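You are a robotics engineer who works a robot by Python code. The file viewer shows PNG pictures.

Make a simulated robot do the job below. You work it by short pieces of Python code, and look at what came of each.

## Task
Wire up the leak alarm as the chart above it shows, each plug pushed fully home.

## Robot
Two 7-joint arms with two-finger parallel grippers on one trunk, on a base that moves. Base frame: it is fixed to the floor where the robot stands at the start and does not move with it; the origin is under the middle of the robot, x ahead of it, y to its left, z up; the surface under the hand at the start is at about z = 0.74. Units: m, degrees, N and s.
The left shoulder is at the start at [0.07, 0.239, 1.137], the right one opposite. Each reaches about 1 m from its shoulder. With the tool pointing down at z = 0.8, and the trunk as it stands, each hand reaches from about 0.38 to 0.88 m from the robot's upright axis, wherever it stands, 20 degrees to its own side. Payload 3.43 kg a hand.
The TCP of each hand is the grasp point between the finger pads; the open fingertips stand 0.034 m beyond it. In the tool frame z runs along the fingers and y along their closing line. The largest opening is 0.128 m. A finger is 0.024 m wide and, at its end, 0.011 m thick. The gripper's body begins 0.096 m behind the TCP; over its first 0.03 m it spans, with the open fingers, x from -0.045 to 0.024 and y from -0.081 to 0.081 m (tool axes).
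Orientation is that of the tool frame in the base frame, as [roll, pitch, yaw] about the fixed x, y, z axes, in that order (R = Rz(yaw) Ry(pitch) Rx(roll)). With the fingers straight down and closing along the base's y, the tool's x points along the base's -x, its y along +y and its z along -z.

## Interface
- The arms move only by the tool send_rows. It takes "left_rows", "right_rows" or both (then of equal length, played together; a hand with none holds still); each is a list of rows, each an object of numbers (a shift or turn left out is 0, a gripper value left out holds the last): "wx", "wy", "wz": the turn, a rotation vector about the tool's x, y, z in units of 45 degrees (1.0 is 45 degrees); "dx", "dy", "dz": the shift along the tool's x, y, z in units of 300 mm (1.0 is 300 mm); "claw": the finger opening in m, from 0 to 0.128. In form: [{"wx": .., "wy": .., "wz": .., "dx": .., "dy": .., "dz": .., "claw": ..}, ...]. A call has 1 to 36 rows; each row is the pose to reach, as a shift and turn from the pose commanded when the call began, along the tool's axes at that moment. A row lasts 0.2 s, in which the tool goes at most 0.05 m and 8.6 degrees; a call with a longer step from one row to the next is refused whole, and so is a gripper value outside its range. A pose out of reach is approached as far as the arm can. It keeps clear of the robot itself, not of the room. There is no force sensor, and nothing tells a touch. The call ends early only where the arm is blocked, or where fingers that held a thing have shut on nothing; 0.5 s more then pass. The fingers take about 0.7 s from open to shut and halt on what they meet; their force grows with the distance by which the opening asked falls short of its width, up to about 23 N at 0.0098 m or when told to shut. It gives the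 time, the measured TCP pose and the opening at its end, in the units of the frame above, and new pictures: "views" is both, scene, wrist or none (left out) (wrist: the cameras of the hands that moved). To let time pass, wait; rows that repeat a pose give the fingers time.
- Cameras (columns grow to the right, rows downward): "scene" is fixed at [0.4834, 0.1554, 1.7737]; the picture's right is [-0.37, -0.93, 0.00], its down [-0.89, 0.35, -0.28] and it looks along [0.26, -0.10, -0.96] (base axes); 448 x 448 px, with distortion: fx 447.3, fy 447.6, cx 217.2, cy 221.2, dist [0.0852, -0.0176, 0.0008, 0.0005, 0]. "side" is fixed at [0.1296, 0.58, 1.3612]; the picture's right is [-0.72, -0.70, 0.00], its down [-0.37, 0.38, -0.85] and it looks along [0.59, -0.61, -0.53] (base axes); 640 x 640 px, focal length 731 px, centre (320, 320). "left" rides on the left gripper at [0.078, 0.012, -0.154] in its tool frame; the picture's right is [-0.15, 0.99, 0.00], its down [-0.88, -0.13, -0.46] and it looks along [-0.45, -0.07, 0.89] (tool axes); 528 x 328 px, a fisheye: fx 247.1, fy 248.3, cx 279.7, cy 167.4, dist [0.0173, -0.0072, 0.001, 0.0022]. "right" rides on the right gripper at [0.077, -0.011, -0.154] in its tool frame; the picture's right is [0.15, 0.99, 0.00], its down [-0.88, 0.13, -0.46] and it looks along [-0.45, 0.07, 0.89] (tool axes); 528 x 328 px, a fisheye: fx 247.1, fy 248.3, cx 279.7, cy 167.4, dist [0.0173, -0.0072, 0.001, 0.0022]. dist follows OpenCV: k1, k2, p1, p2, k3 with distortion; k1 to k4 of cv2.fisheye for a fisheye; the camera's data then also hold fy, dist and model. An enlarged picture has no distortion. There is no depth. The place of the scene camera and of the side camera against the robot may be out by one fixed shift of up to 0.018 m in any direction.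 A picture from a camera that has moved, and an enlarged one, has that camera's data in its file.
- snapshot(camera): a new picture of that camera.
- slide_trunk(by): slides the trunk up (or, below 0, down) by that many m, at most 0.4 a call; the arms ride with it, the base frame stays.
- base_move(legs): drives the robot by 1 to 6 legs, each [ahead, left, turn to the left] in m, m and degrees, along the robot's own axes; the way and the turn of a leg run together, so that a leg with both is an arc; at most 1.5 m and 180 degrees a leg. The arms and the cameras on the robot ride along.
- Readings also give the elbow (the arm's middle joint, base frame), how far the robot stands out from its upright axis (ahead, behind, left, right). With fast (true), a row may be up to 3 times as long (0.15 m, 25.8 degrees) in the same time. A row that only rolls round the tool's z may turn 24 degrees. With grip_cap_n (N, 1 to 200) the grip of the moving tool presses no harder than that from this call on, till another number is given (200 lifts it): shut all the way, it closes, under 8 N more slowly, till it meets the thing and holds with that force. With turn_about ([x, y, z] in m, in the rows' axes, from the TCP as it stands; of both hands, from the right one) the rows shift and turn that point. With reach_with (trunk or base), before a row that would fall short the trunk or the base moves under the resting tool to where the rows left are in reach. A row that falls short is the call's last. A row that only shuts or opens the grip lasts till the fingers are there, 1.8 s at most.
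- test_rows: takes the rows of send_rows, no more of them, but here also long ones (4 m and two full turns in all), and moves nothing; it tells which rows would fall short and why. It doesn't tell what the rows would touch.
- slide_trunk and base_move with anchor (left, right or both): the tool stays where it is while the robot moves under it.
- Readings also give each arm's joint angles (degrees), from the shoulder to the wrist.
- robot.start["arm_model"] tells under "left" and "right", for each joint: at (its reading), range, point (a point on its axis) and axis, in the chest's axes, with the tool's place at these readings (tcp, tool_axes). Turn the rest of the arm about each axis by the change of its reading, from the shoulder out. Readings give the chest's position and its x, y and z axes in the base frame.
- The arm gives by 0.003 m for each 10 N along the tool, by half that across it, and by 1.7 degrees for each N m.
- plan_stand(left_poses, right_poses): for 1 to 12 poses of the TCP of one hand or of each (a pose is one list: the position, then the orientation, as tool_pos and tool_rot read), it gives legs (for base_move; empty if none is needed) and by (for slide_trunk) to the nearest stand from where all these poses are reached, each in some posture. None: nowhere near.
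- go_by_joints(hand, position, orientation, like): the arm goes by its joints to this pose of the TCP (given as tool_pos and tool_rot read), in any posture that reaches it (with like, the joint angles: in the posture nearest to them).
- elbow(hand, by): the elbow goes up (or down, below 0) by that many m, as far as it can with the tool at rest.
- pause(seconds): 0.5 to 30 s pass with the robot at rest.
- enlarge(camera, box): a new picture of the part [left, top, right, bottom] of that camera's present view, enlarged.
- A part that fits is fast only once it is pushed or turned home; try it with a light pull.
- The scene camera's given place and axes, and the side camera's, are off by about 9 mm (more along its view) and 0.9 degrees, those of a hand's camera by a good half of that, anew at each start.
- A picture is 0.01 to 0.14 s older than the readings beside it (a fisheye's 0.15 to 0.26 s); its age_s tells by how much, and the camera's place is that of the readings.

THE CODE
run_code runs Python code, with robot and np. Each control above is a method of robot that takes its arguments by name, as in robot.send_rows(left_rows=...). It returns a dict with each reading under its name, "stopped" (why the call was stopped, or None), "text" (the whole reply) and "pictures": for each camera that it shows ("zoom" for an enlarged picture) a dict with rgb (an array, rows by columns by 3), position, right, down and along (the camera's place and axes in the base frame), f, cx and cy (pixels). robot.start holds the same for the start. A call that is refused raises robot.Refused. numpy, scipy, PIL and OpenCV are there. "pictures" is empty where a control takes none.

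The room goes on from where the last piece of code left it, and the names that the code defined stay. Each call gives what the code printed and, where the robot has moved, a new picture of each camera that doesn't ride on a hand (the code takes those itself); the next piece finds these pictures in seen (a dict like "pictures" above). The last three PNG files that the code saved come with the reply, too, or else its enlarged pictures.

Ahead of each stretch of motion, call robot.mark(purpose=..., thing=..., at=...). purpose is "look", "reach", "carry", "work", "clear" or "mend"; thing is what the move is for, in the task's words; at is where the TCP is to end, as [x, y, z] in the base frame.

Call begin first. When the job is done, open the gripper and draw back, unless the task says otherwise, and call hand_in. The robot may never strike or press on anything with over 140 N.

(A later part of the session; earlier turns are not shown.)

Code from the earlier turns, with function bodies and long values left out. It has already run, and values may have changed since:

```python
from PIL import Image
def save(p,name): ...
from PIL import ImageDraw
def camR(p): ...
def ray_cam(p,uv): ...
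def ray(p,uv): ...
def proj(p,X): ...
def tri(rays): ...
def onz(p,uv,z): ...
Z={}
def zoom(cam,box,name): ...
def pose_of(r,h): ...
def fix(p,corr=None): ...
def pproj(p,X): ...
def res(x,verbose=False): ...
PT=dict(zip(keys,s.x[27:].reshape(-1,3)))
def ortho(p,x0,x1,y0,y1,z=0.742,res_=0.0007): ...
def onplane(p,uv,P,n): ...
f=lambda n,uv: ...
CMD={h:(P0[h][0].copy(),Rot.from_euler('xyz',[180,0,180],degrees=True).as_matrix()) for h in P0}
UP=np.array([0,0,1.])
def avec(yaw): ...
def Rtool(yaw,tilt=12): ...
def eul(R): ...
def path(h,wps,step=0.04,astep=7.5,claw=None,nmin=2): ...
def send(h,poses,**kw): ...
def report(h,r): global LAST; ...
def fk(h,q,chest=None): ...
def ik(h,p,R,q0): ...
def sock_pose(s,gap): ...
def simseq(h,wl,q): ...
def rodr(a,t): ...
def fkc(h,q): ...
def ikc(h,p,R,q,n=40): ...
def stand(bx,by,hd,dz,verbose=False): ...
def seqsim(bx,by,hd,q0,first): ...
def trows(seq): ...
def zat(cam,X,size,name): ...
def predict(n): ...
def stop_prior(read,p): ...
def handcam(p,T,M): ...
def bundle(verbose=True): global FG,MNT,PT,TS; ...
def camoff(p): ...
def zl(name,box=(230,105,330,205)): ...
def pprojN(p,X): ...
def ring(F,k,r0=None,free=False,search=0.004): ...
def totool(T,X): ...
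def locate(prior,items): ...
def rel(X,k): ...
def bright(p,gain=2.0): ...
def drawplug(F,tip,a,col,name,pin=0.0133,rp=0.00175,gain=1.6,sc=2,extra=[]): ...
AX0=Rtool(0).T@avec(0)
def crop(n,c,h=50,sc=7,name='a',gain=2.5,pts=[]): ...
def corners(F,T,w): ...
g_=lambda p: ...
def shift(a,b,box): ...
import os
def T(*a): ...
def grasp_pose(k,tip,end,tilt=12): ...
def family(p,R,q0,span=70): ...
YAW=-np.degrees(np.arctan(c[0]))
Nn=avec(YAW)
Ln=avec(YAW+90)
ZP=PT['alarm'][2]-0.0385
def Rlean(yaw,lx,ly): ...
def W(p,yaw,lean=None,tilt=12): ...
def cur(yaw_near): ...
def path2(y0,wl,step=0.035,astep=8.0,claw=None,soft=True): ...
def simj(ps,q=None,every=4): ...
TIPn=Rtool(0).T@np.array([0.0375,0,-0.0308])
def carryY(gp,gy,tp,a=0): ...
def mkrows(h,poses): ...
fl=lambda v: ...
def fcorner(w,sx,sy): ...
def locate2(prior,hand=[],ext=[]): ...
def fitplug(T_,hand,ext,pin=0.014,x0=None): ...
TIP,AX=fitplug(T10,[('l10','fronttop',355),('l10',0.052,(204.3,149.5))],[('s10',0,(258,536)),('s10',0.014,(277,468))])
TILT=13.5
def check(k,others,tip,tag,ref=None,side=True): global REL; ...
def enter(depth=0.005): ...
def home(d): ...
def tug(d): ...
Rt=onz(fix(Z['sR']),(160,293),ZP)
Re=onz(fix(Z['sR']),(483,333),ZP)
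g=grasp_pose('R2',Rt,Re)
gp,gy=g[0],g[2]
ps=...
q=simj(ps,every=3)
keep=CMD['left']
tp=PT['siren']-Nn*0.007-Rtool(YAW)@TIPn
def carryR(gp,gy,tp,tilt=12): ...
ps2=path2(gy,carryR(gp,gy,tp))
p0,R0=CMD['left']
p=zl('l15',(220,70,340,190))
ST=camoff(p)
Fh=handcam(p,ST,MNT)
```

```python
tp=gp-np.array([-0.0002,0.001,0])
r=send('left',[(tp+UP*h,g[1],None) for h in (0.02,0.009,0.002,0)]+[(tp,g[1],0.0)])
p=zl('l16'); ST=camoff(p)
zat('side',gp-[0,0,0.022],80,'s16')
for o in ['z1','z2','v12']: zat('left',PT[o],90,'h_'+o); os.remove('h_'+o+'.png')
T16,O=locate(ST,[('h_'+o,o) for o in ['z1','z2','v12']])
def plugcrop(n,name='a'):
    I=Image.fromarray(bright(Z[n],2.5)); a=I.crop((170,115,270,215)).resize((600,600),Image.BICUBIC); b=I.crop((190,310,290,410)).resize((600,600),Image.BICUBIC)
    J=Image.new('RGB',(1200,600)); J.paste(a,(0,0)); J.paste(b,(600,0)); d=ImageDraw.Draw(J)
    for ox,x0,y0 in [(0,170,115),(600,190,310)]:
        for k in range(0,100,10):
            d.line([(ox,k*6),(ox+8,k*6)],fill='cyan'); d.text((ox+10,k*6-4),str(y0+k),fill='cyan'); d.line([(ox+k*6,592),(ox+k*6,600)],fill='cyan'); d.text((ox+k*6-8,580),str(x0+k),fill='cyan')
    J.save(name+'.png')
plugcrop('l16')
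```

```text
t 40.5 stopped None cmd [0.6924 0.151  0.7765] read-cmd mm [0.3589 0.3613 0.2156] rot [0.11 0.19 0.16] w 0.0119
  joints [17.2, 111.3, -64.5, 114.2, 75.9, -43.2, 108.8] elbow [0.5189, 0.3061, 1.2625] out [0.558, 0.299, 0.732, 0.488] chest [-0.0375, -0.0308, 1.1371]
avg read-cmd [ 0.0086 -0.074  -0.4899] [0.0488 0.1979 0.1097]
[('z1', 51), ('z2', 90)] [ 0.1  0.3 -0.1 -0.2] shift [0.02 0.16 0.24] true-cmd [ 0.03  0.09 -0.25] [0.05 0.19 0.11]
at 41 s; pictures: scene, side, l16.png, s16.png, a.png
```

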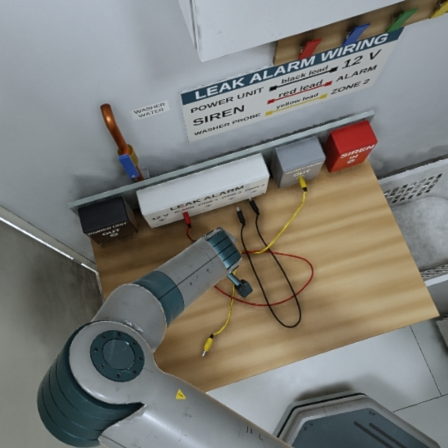

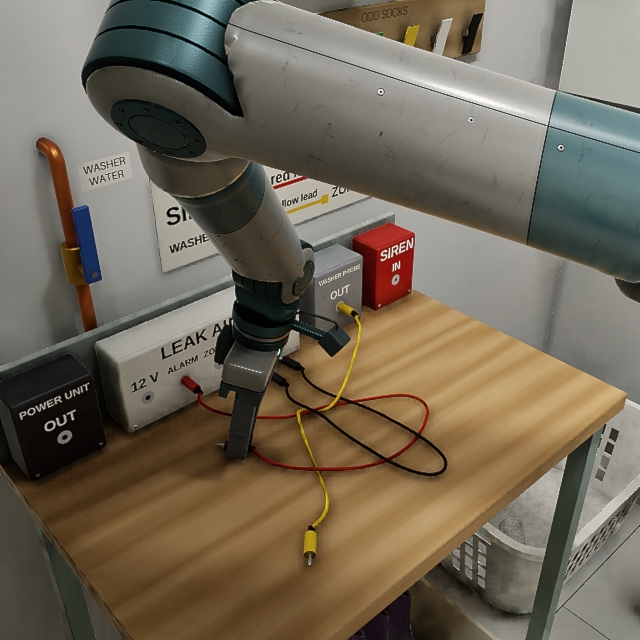

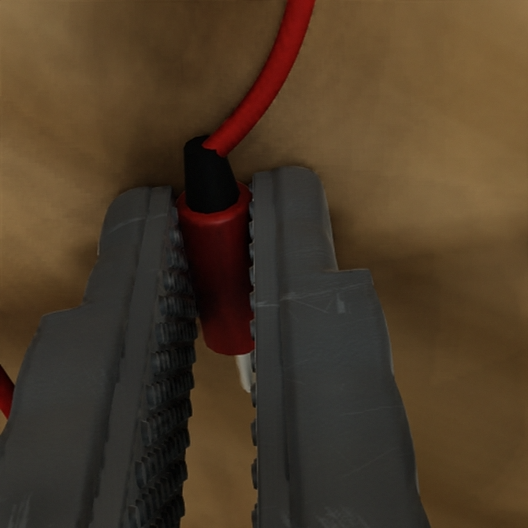

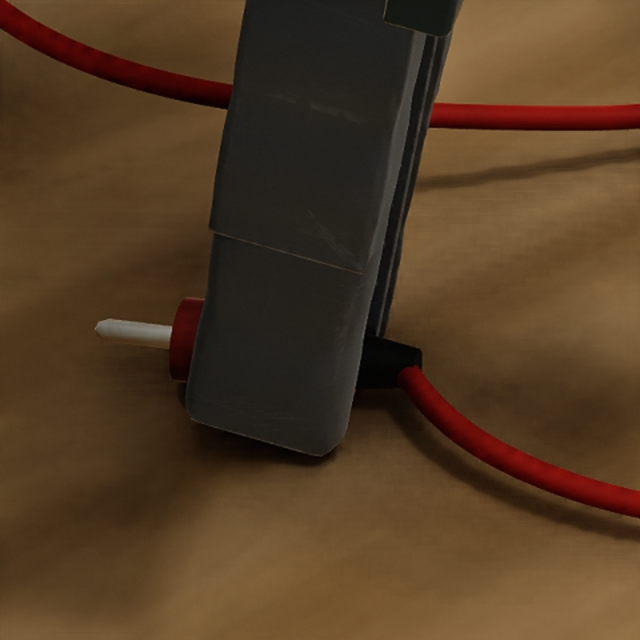

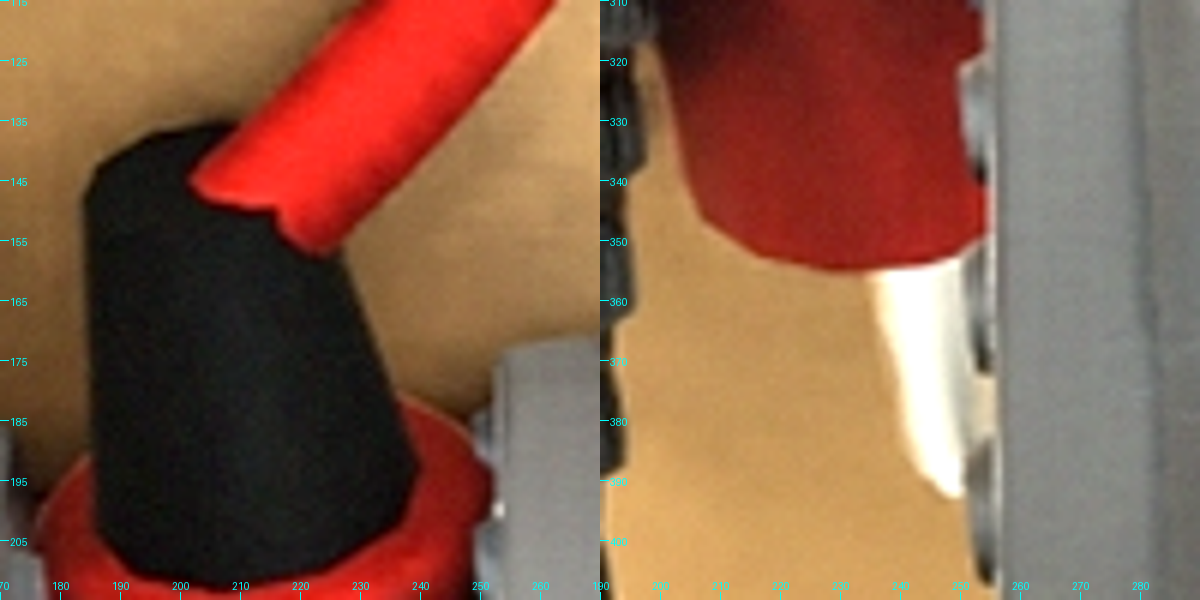

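```python
TIP,AX=fitplug(T16,[('l16',0,(251,392.3)),('l16','fronttop',355),('l16',0.052,(203,144.3))],[('s16',0,(96,327.5)),('s16',0.052,(418,366))])
TILT=float(np.clip(12.3-np.degrees(np.arcsin((Rtool(0)@AX)[2])),9,15)); Rins=Rtool(YAW+0.15,TILT); print(TILT)
tp=PT['siren']-Nn*0.006-Rins@TIP
wl=carryR(CMD['left'][0],gy,tp,TILT); wl[-1]=W(tp,YAW+0.15,tilt=TILT)
ps=path2(gy,wl); print(len(ps)); t_=robot.test_rows(left_rows=mkrows('left',ps+[(tp+Nn*0.03,Rins,None)]))['text']; print(t_)
if t_.startswith('every'):
    robot.mark(purpose='carry',thing='plug of the red lead to the SIREN socket',at=fl(tp))
    r=send('left',ps)
    T17=check('siren',['probe'],TIP,'17','l16',side=False)
    zat('right',np.array([0.62,-0.12,0.76]),130,'r17')
    zl('l17_b',(130,0,430,280))
```

```text
res [ 0.3 -0.8  1.3 -0.5  1.6  1.  -0.1  0.6  1.4  0.1  0.1 -0.1] tip [-0.0309  0.      0.0371] pitch up 0.32 tip world [0.724  0.1721 0.7463] mid z 0.7462015331728579
11.97618895621561
29
every row is in reach
t 46.7 stopped None cmd [ 0.7427 -0.2578  0.8141] read-cmd mm [-1.9399  1.5873  0.6453] rot [-0.18  0.19 -0.28] w 0.0119
  joints [62.7, 60.4, -63.5, 91.4, 65.2, -89.9, 78.2] elbow [0.6142, 0.0789, 1.0401] out [0.688, 0.299, 0.679, 0.489] chest [-0.0362, -0.0327, 1.1374]
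avg read-cmd [-1.7665  0.3356  0.172 ] [-0.1528  0.1246 -0.2332]
[('siren', 48), ('probe', 65)] [-0.2 -0.7  0.1  0.6] shift [-0.36 -0.36 -0.28] true-cmd [-2.13 -0.02 -0.11] [-0.13  0.13 -0.27]
tip rel socket (n,left,up) [-8.18 -0.42 -0.18] axis left,up deg [-0.09  0.18]
at 47 s; pictures: scene, side, chk.png, r17.png, l17_b.png
```

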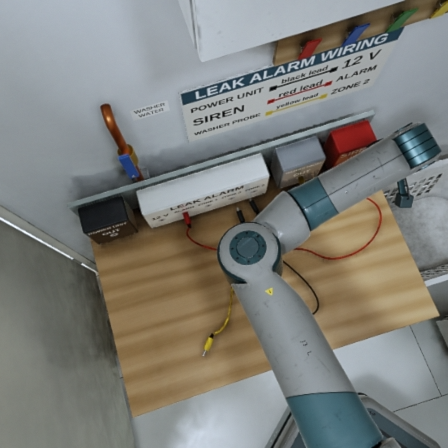

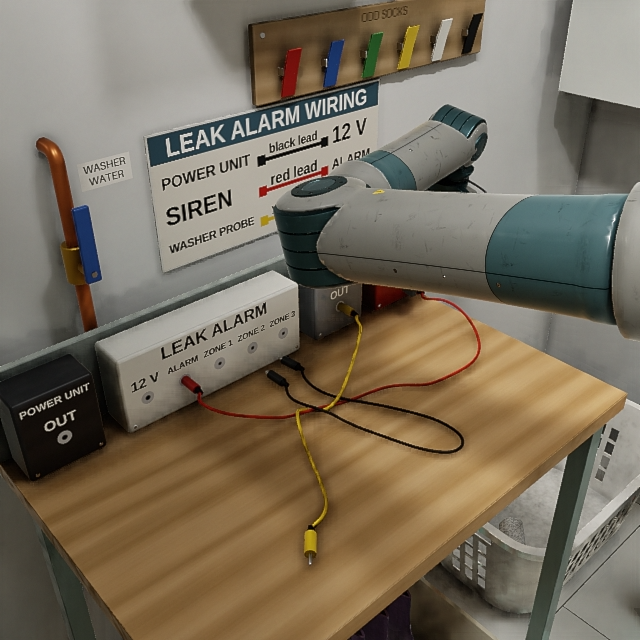

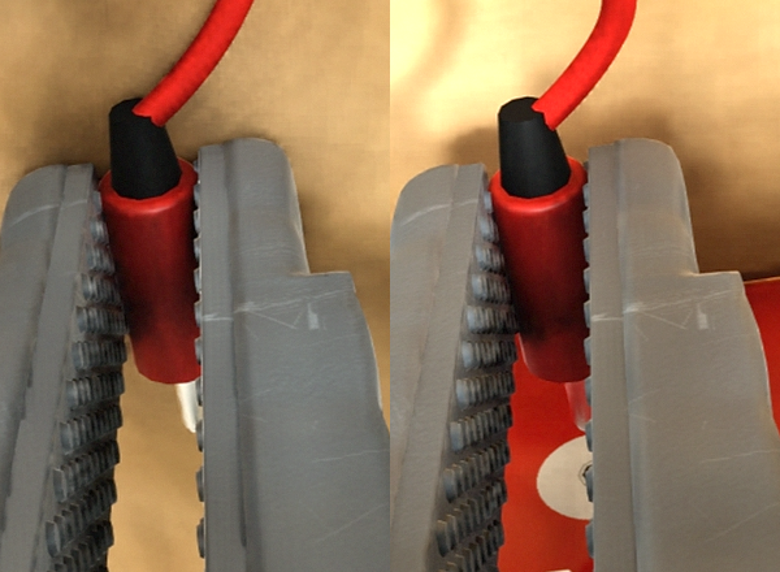

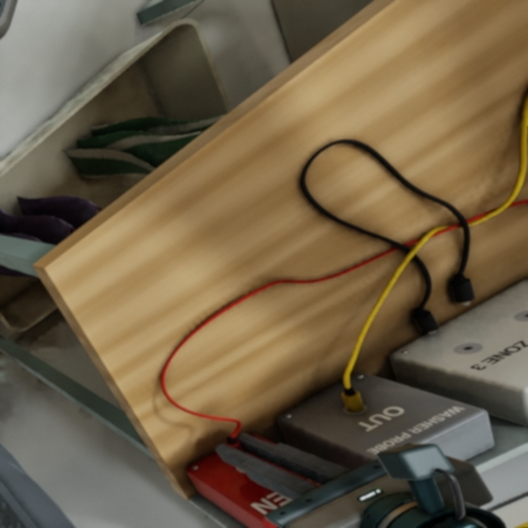

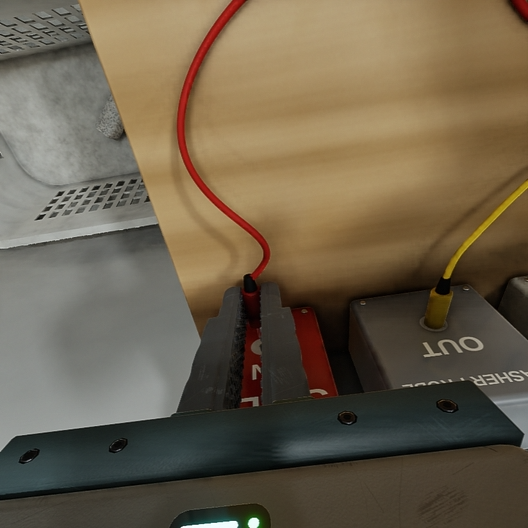

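```python
robot.mark(purpose='work',thing='push the red plug into the SIREN socket',at=fl(CMD['left'][0]+Nn*0.022))
enter()
T18=check('siren',['probe'],TIP,'18','h_17',side=False)
```

```text
t 47.9 stopped None cmd [ 0.7559 -0.2583  0.8142] read-cmd mm [-3.2162  0.3125  0.7653] rot [ 0.02  0.28 -0.04] w 0.0119
  joints [63.1, 59.9, -63.3, 88.7, 65.4, -89.5, 76.0] elbow [0.6153, 0.0759, 1.0398] out [0.695, 0.299, 0.676, 0.489] chest [-0.0364, -0.0318, 1.1366]
avg read-cmd [-2.4586 -0.2785  0.3527] [0.0098 0.2992 0.0032]
[('siren', 54), ('probe', 66)] [-0.4 -0.8  0.4  0.5] shift [-1.45  0.15 -0.46] true-cmd [-3.91 -0.13 -0.11] [ 0.04  0.31 -0.02]
tip rel socket (n,left,up) [ 3.13  0.01 -0.13] axis left,up deg [ 0.16 -0.01]
at 48 s; pictures: scene, side, chk.png
```

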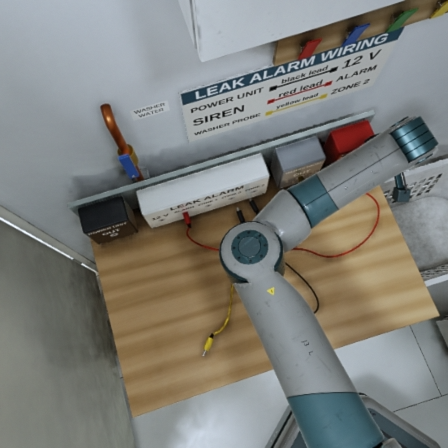

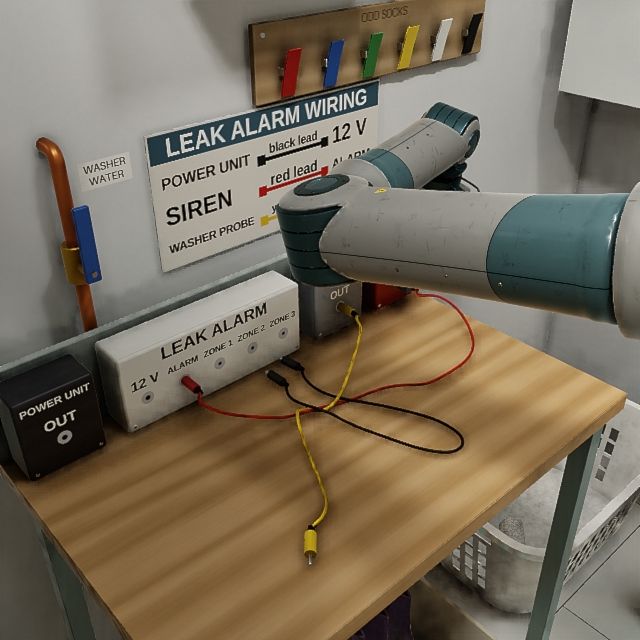

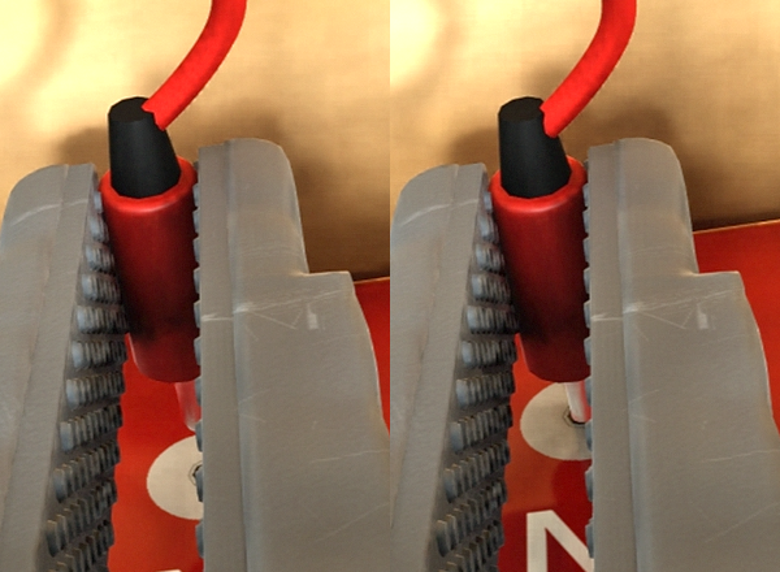

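```python
home(0.0152)
T19=check('siren',['probe'],TIP,'19','h_17',side=False)
crop('h_19',(240,355),50,6,'a',gain=3.5)
```

```text
t 49.0 stopped None cmd [ 0.7711 -0.2594  0.8142] read-cmd mm [-7.9771  1.3013  2.4653] rot [ 0.26  0.86 -0.1 ] w 0.0119
  joints [63.6, 59.1, -63.2, 85.3, 65.9, -89.5, 73.4] elbow [0.6148, 0.0648, 1.0419] out [0.703, 0.299, 0.67, 0.49] chest [-0.0384, -0.0313, 1.1354]
avg read-cmd [-7.6661  0.4862  1.9544] [ 0.2799  0.9574 -0.0983]
[('probe', 66)] [-0.3 -0.1] shift [-0.21 -0.79 -0.62] true-cmd [-7.88 -0.3   1.34] [ 0.26  0.96 -0.1 ]
tip rel socket (n,left,up) [14.03 -0.41  0.88] axis left,up deg [ 0.08 -0.68]
at 49 s; pictures: scene, side, chk.png, a.png
```

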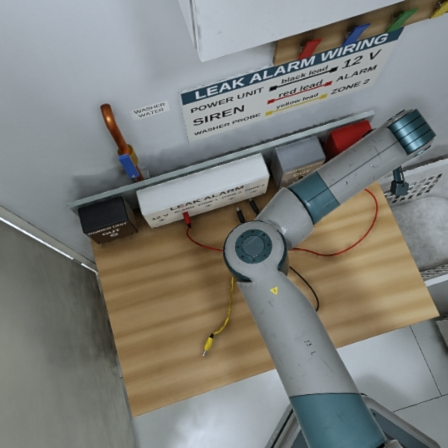

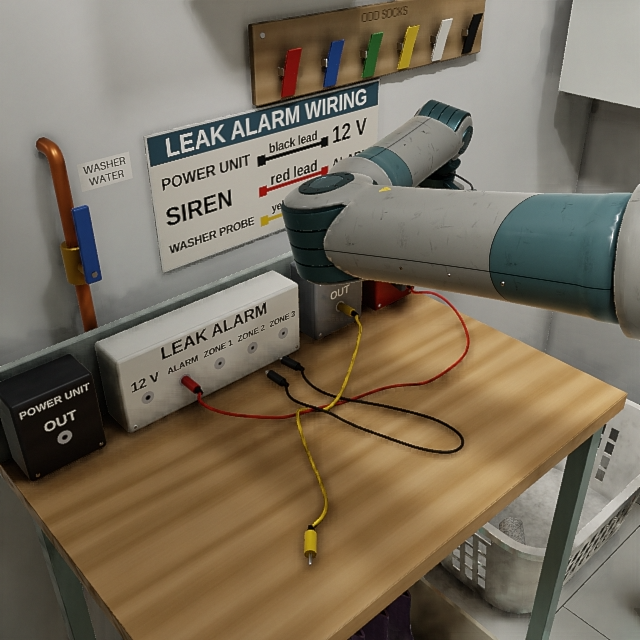

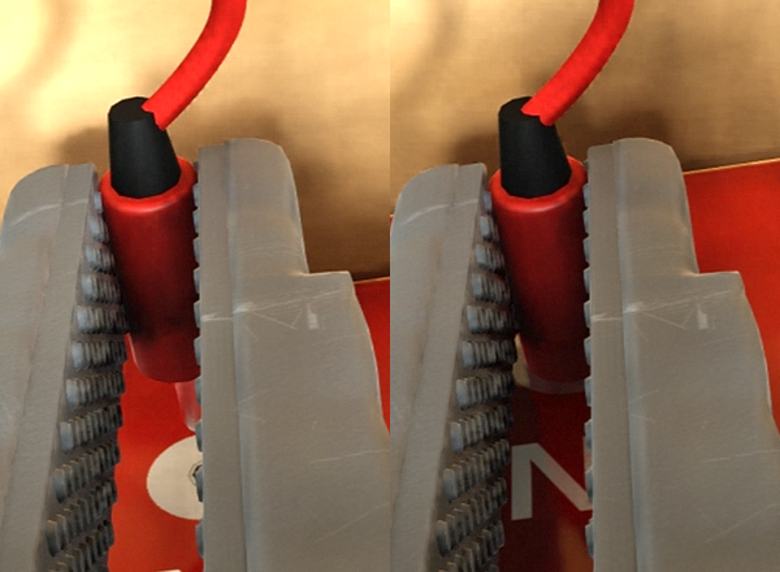

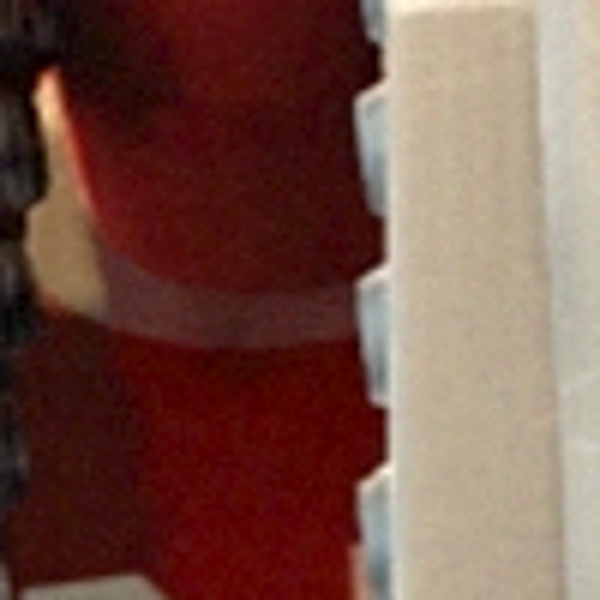

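```python
robot.mark(purpose='work',thing='light pull on the red plug in the SIREN socket',at=fl(CMD['left'][0]-Nn*0.007))
tug(0.007)
T20=check('siren',['probe'],TIP,'20','h_19',side=False)
c=np.array([0.765,0.0,0.746]); zat('side',c,80,'sB'); zat('scene',c,75,'tB')
```

```text
t 49.8 stopped None cmd [ 0.7641 -0.2589  0.8142] read-cmd mm [-1.2951  0.9999  2.1653] rot [ 0.03  0.38 -0.04] w 0.0119
  joints [63.3, 59.5, -63.1, 86.7, 65.3, -89.3, 74.4] elbow [0.6126, 0.0714, 1.0419] out [0.701, 0.299, 0.673, 0.489] chest [-0.0352, -0.0334, 1.1355]
avg read-cmd [-1.0775  0.7728  1.6335] [-0.0084  0.3233 -0.0666]
[('siren', 31), ('probe', 66)] [ 0.  -0.8 -0.4  0.9] shift [ 0.05 -1.12 -0.93] true-cmd [-1.03 -0.35  0.71] [ 0.01  0.33 -0.12]
tip rel socket (n,left,up) [14.21 -0.09  0.67] axis left,up deg [ 0.05 -0.03]
at 50 s; pictures: scene, side, chk.png, sB.png, tB.png
```

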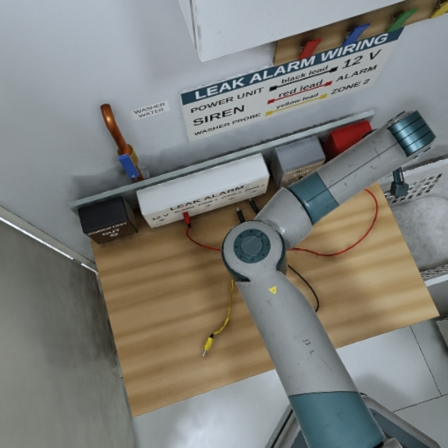

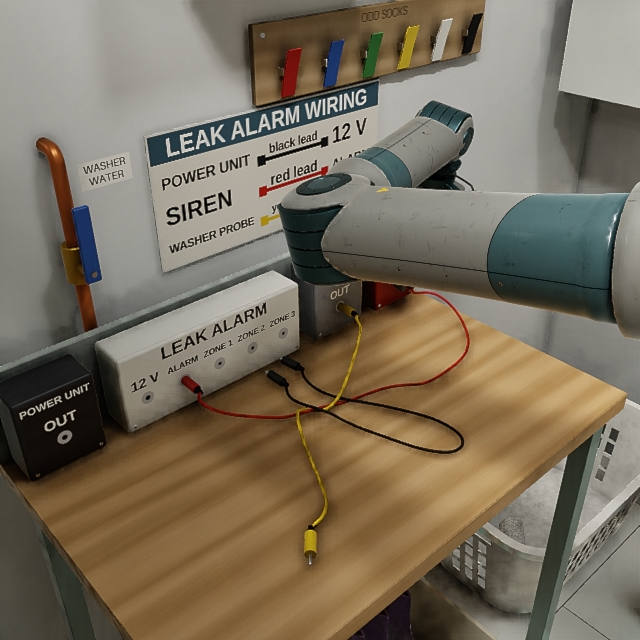

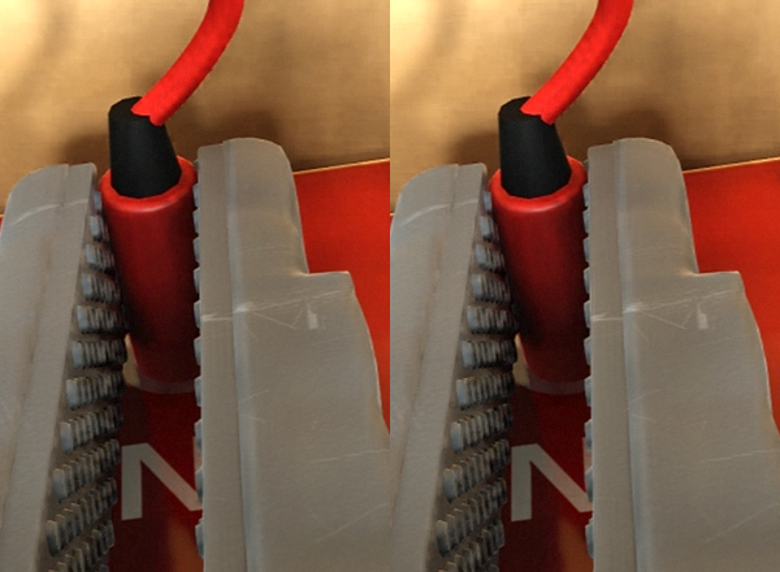

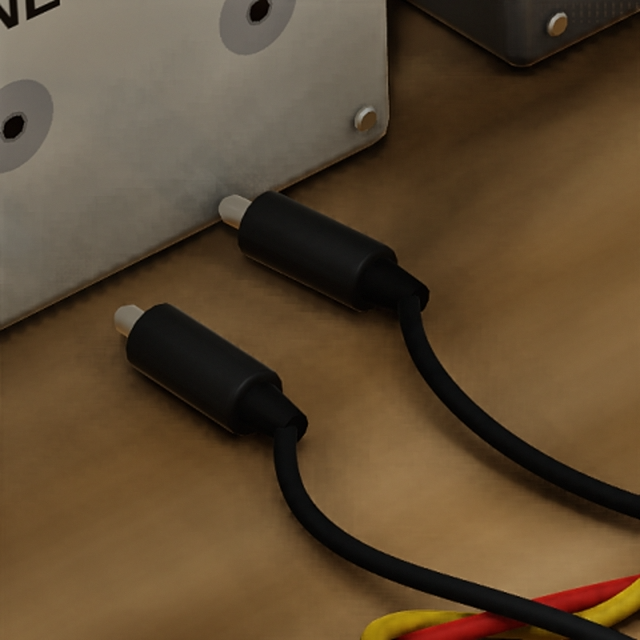

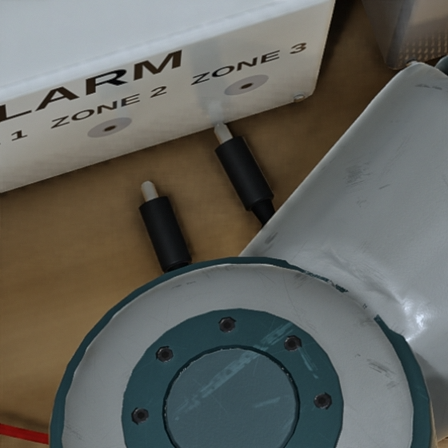

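```python
Bt,e=T(('sB',(120,317)),('tB',(147,182))); print(Bt,e)
Be=onz(fix(Z['sB']),(293,427),ZP); print(Be,np.linalg.norm(Bt-Be))
Bm=onz(fix(Z['tB']),(176,262),ZP); d=Bt-Bm; print(np.degrees(np.arctan2(d[1],d[0])))
g=grasp_pose('B1',Bt,Be); gp,gy=g[0],g[2]; print(gp,gy)
p0,R0=CMD['left']
ps=path2(-4,[W(p0-Nn*0.010+UP*0.028,YAW),W([0.735,-0.15,0.868],-1),W(gp+UP*0.055-Ln*0.02-Nn*0.004,gy),W(gp+UP*0.03,gy)]); print(len(ps))
ps.append((ps[-1][0]-UP*0.0003,ps[-1][1],None))
simj(ps,every=3); t_=robot.test_rows(left_rows=mkrows('left',ps+[(gp,g[1],None)]))['text']; print(t_)
if t_.startswith('every'):
    robot.mark(purpose='clear',thing='red plug in the SIREN socket',at=fl(p0))
    send('left',[(p0,R0,0.030)])
    robot.mark(purpose='reach',thing='plug of the black lead',at=fl(gp))
    r=send('left',ps)
    p=zl('l21',(220,70,340,190)); ST=camoff(p)
    for o in ['z1','z2','z3']: zat('left',PT[o],90,'h_'+o); os.remove('h_'+o+'.png')
    T21,O=locate(ST,[('h_'+o,o) for o in ['z1','z2','z3']])
    Fh=handcam(p,T21,MNT); print(pproj(Fh,Bt),pproj(Fh,Be))
    zat('side',PT['siren']-Nn*0.015,70,'sS')
```

```text
[0.7933 0.0224 0.7446] [0.0002, 0.0002]
[0.7461 0.0249 0.7457] 0.04725683618406882
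-3.1287714783648743
[0.7604 0.0241 0.7765] -2.964369437989284
13
0 [ 0.7589 -0.2587  0.8298] [ 64.  59. -63.  87.  65. -91.  74.] [0.6148 0.0689 1.0458] 0.14
3 [ 0.7367 -0.1816  0.8662] [ 63.  70. -61. 100.  70. -93.  80.] [0.6093 0.1477 1.0738] 0.151
6 [ 0.7398 -0.0841  0.8612] [ 57.  84. -61. 107.  74. -84.  76.] [0.5821 0.2371 1.1111] 0.143
9 [0.7555 0.0072 0.8296] [ 51.  95. -66. 106.  77. -70.  67.] [0.5493 0.295  1.1513] 0.126
12 [0.7604 0.0241 0.8065] [ 49.  95. -69. 104.  77. -65.  66.] [0.5469 0.2984 1.1533] 0.119
13 [0.7604 0.0241 0.8062] [ 49.  95. -69. 104.  77. -65.  66.] [0.5469 0.2983 1.1533] 0.119
every row is in reach
t 50.7 stopped None cmd [ 0.7641 -0.2589  0.8142] read-cmd mm [-2.5951 -0.1001  0.3653] rot [-0.07  0.38 -0.06] w 0.0297
  joints [63.3, 59.5, -63.0, 86.6, 65.3, -89.3, 74.4] elbow [0.6116, 0.0727, 1.0432] out [0.702, 0.299, 0.674, 0.489] chest [-0.0351, -0.0335, 1.1356]
t 53.6 stopped None cmd [0.7604 0.0241 0.8062] read-cmd mm [-0.7503  0.9552  0.4156] rot [-0.09  0.11 -0.16] w 0.0297
  joints [48.2, 96.3, -68.3, 105.3, 77.1, -64.4, 66.4] elbow [0.5477, 0.3036, 1.1555] out [0.558, 0.299, 0.739, 0.488] chest [-0.0361, -0.0311, 1.137]
avg read-cmd [-0.5546  0.9636  0.3853] [ 0.0455  0.0671 -0.1228]
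[('z1', 90), ('z2', 54)] [-0.3  0.2  0.4 -0.2] shift [ 0.54 -0.97 -0.23] true-cmd [-0.01 -0.01  0.15] [ 0.04  0.07 -0.14]
[246.1812 379.9793] [213.1318 210.3971]
at 54 s; pictures: scene, side, l21.png, sS.png
```

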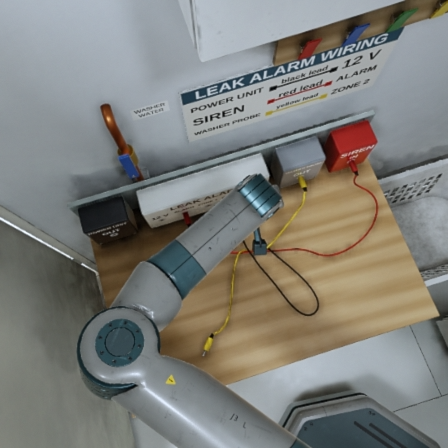

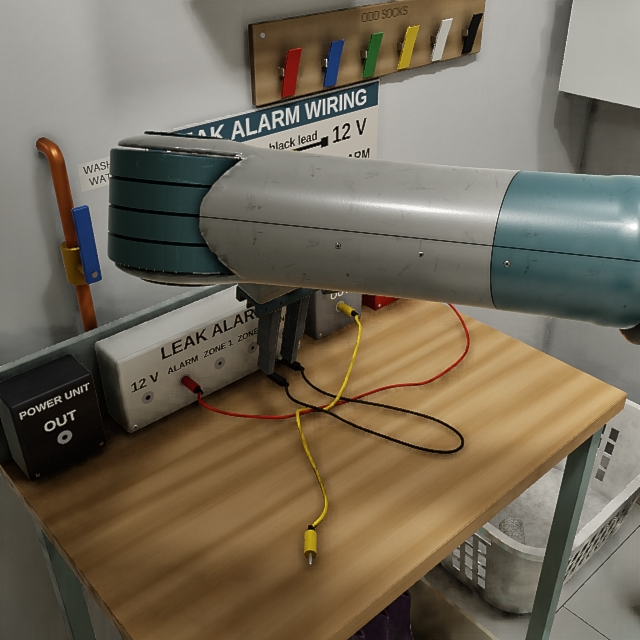

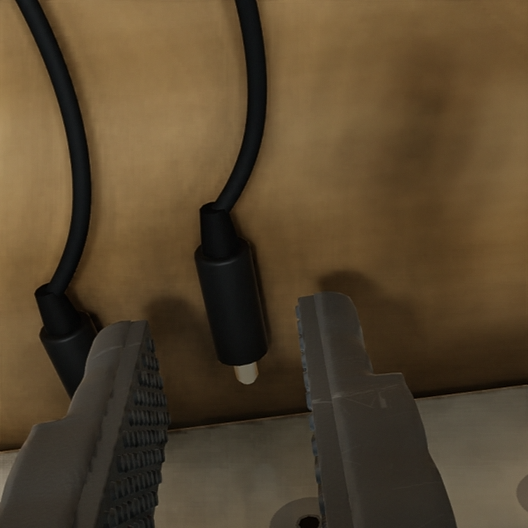

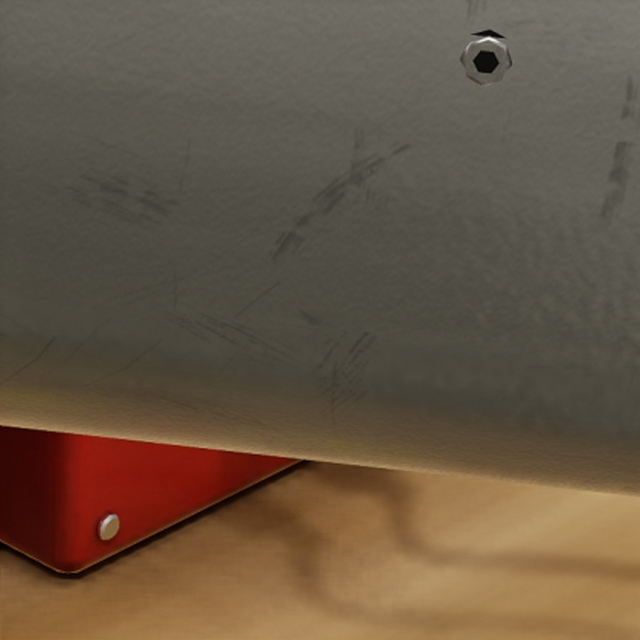

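```python
Bt2,e1=tri([ray(fix(Z['sB']),(119,315)),ray(fix(Z['tB']),(147,181.5)),ray(Fh,(247,382))]); Be2,e2=tri([ray(fix(Z['sB']),(293,427)),ray(Fh,(213.6,209.3))]); print(Bt2,Be2,e1,e2,np.linalg.norm(Bt2-Be2))
tp=gp.copy()
r=send('left',[(tp+UP*h,g[1],None) for h in (0.02,0.009,0.002,0)]+[(tp,g[1],0.0)])
p=zl('l22'); ST=camoff(p)
zat('side',gp-[0,0,0.022],80,'s22')
for o in ['z1','z2','z3']: zat('left',PT[o],90,'h_'+o); os.remove('h_'+o+'.png')
T22,O=locate(ST,[('h_'+o,o) for o in ['z1','z2','z3']])
plugcrop('l22')
```

```text
[0.7933 0.0225 0.7451] [0.7458 0.0251 0.7459] [0.0003, 0.0005, 0.0002] [0.0001, 0.0001] 0.04754640795677177
t 55.2 stopped None cmd [0.7604 0.0241 0.7765] read-cmd mm [-0.7503 -0.6448 -0.5844] rot [-0.09  0.2  -0.16] w 0.0118
  joints [46.2, 94.7, -70.1, 103.9, 75.3, -61.0, 67.5] elbow [0.5472, 0.2963, 1.1494] out [0.558, 0.299, 0.739, 0.489] chest [-0.0363, -0.0313, 1.137]
avg read-cmd [-0.1733 -0.644  -0.2408] [ 0.0302  0.205  -0.1656]
[('z1', 90)] [0.1 0. ] shift [0.07 0.62 0.28] true-cmd [-0.1  -0.02  0.04] [ 0.03  0.2  -0.16]
at 55 s; pictures: scene, side, l22.png, s22.png, a.png
```

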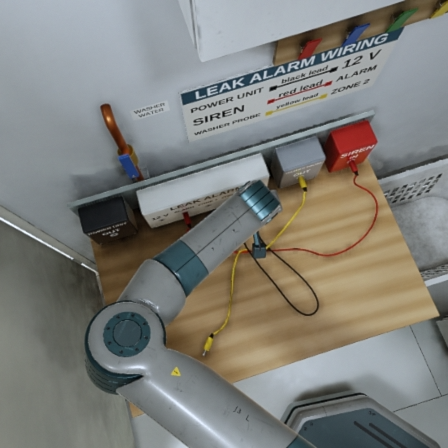

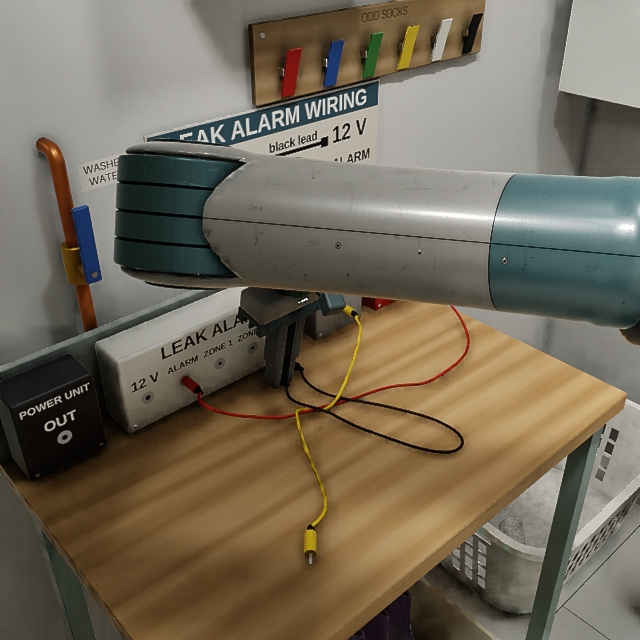

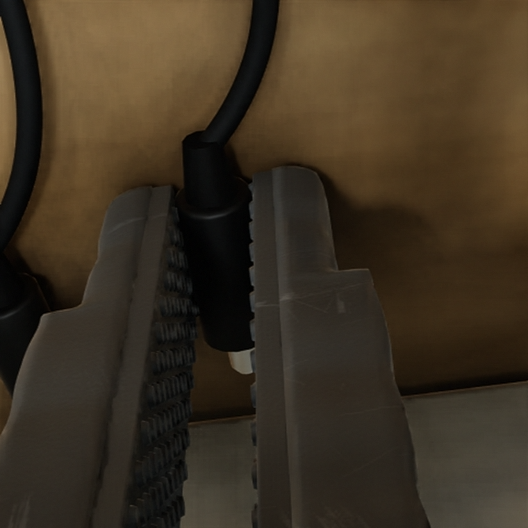

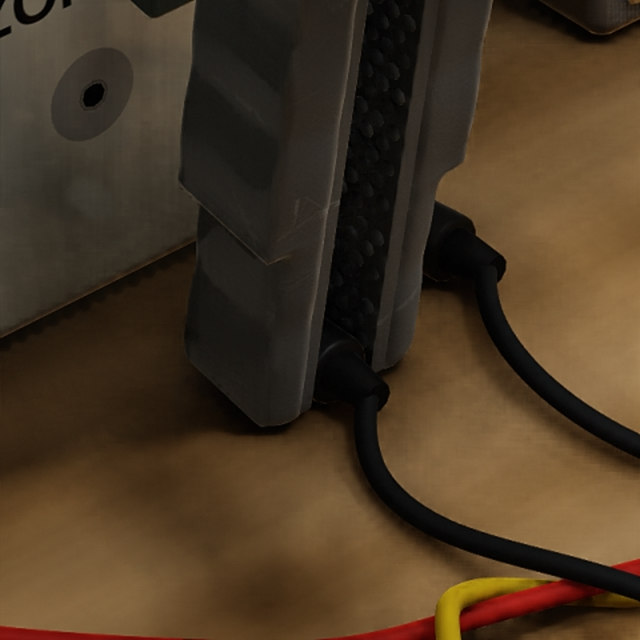

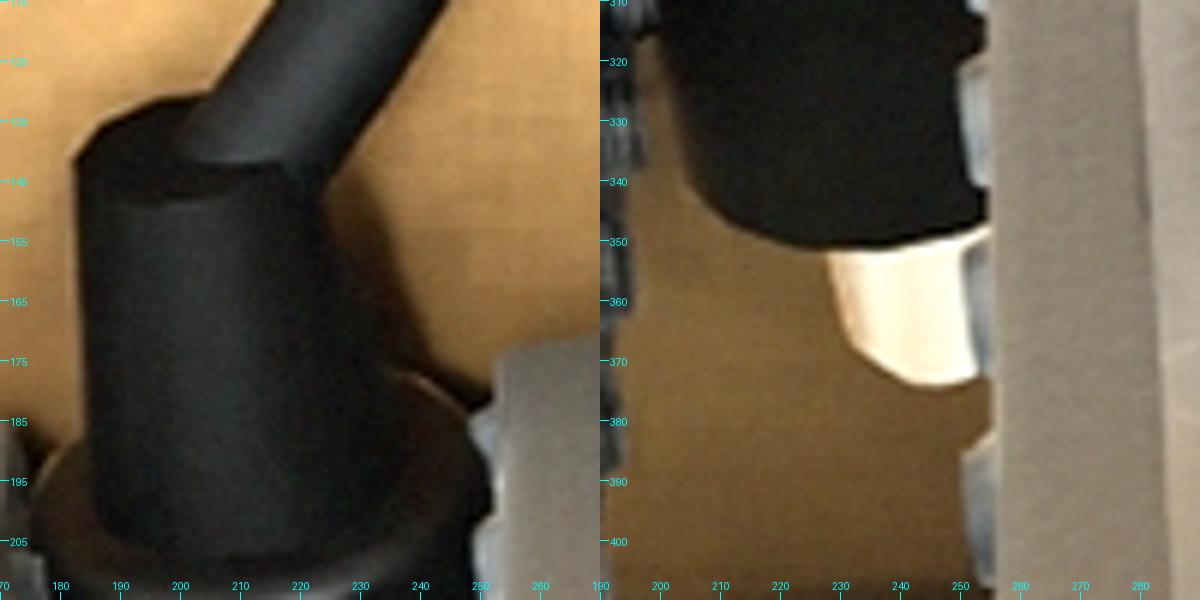

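```python
TIP,AX=fitplug(T22,[('l22','fronttop',351.5),('l22',0.0475,(202.3,140))],[('s22',0.0475,(377,397))],pin=0.0095)
a=avec(gy)+UP*np.radians(0.3); Eo,Ed=ray(handcam(Z['l22'],T22,MNT),(201.9,139.6)); E=Eo+Ed*(0.7458-Eo[2])/Ed[2]; t2=totool(T22,E+a*0.0475); print('by table height',t2,E+a*0.0475)
TIP=(TIP+2*t2)/3; TIP[1]=0; AX=AX0.copy(); TILT=12; Rins=Rtool(YAW,TILT)
tp=PT['pow']-Nn*0.007-Rins@TIP; p0=CMD['left'][0]
ps=path2(gy,[W(p0+[-0.012,0.006,0.04],gy),W([0.735,0.13,0.868],2),W([0.748,0.27,0.85],0),W(tp-Nn*0.015+UP*0.003,YAW),W(tp,YAW)]); print(len(ps)); simj(ps)
t_=robot.test_rows(left_rows=mkrows('left',ps+[(tp+Nn*0.03,Rins,None)]))['text']; print(t_)
if t_.startswith('every'):
    robot.mark(purpose='carry',thing='plug of the black lead to the POWER UNIT socket',at=fl(tp))
    r=send('left',ps)
    T23=check('pow',['v12'],TIP,'23','l22')
```

```text
res [-0.  -0.4 -0.5 -0.7 -0.3  0.1 -0.1 -0.3] tip [-0.0256  0.      0.0361] pitch up 0.76 tip world [0.7927 0.0224 0.7464] mid z 0.7461686529198109
by table height [-0.0257  0.0002  0.0365] [0.7929 0.0226 0.746 ]
14
0 [0.7554 0.0251 0.7925] [ 47.  95. -69. 105.  76. -63.  68.] [0.5478 0.2971 1.1521] 0.115
4 [0.7351 0.1212 0.8675] [ 49. 111. -71. 110.  85. -61.  63.] [0.4833 0.3582 1.2259] 0.114
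8 [0.7452 0.2542 0.8538] [ 52. 119. -85. 101.  95. -50.  39.] [0.4348 0.3902 1.2503] 0.096
12 [0.787  0.3163 0.8146] [ 58. 114. -95.  85. 104. -47.  18.] [0.453  0.3869 1.2144] 0.089
13 [0.7883 0.3161 0.8144] [ 58. 114. -95.  84. 104. -47.  18.] [0.4539 0.3864 1.2137] 0.089
every row is in reach
t 58.3 stopped None cmd [0.7883 0.3161 0.8144] read-cmd mm [-0.744   1.919   0.0537] rot [ 0.22  0.29 -0.05] w 0.0118
  joints [60.7, 115.0, -95.2, 85.0, 102.4, -48.6, 18.2] elbow [0.4474, 0.3913, 1.2085] out [0.558, 0.299, 0.921, 0.488] chest [-0.0366, -0.0304, 1.1366]
avg read-cmd [-0.6033  1.587   0.0021] [ 0.2398  0.2706 -0.0183]
[('pow', 54), ('v12', 90)] [ 0.4  0.6 -0.3 -0.5] shift [-1.07  0.22 -0.29] true-cmd [-1.67  1.81 -0.29] [ 0.28  0.28 -0.07]
tip rel socket (n,left,up) [-8.95  1.78 -0.46] axis left,up deg [-0.07 -0.29]
at 58 s; pictures: scene, side, chk.png
```

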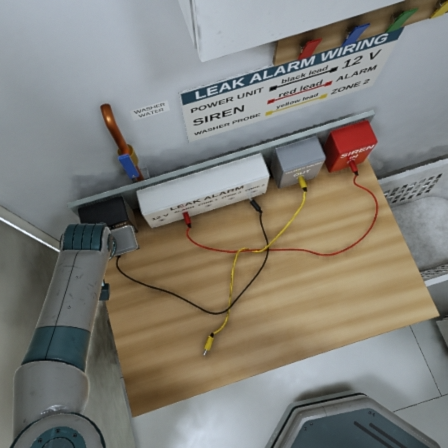

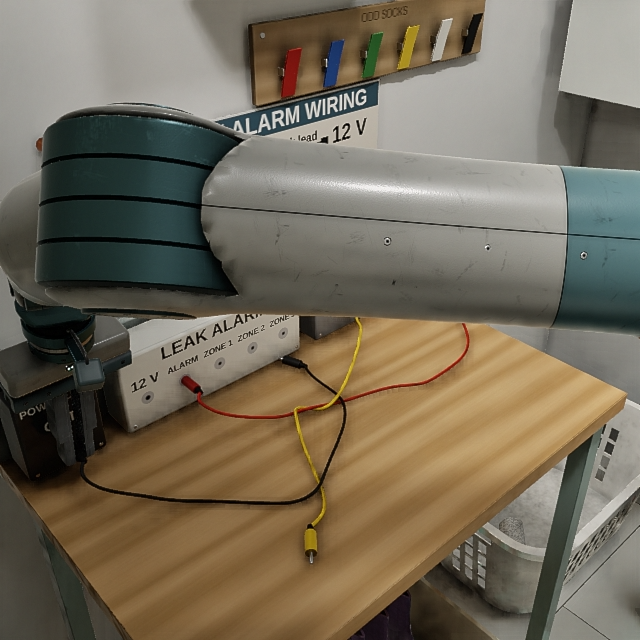

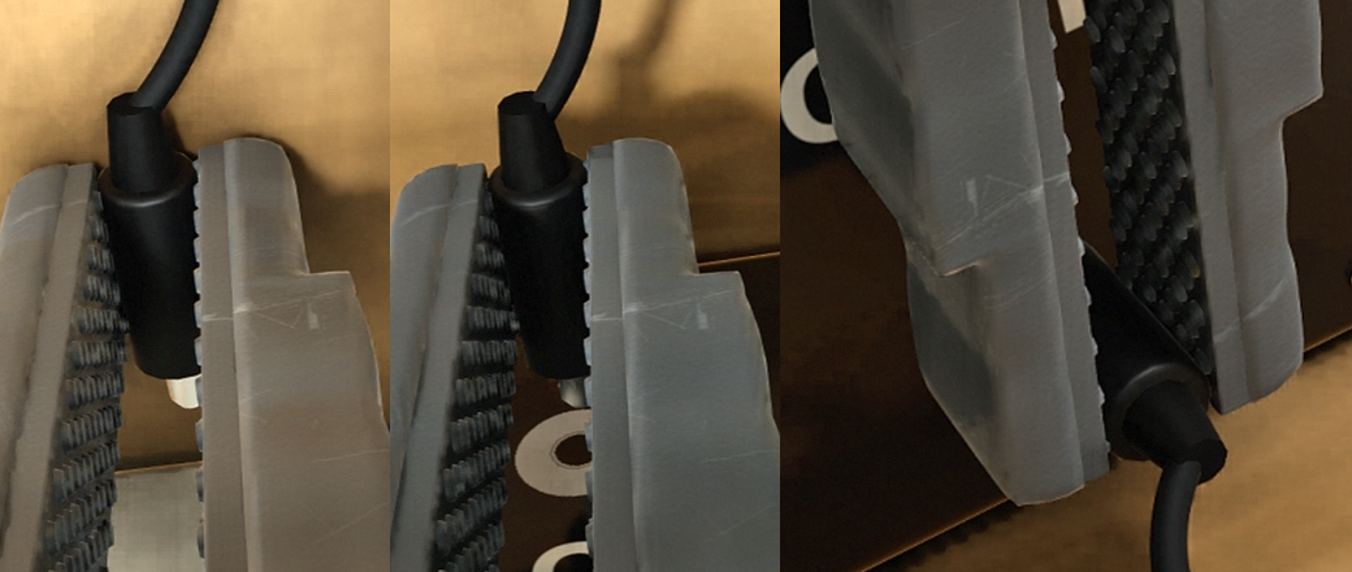

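```python
robot.mark(purpose='work',thing='push the black plug into the POWER UNIT socket',at=fl(CMD['left'][0]+Nn*0.018))
def closein(gap=0.0025):
    p0,R0=CMD['left']; c=-(Ln*REL[1]+UP*REL[2])/1000; d=-gap-REL[0]/1000
    return send('left',[(p0+Nn*d*s+c,R0,None) for s in (0.55,0.95,1.0)])
closein()
T24=check('pow',['v12'],TIP,'24','l22')
drawplug(fix(Z['s_24']),T24[0]+T24[1]@TIP,T24[1]@AX,'cyan','c',pin=0.0095,rp=0.00275,gain=2.5,extra=[PT['pow']]+[T24[0]+T24[1]@fcorner(.0118,1,s) for s in(1,-1)])
```

```text
t 59.2 stopped None cmd [0.7946 0.3138 0.8149] read-cmd mm [-0.5499  2.2565 -0.0063] rot [ 0.32  0.38 -0.03] w 0.0118
  joints [60.6, 114.2, -94.7, 83.8, 102.6, -49.3, 17.9] elbow [0.4542, 0.3909, 1.2075] out [0.558, 0.299, 0.925, 0.488] chest [-0.0366, -0.0302, 1.1366]
avg read-cmd [-0.323   1.2609  0.6342] [ 0.3577  0.3666 -0.0212]
[('pow', 49), ('v12', 90)] [-0.4  0.5  0.1 -0.3] shift [-0.08 -0.69 -0.46] true-cmd [-0.4   0.57  0.17] [ 0.38  0.37 -0.05]
tip rel socket (n,left,up) [-1.2  -1.08  0.41] axis left,up deg [-0.05 -0.39]
at 59 s; pictures: scene, side, chk.png, c.png
```

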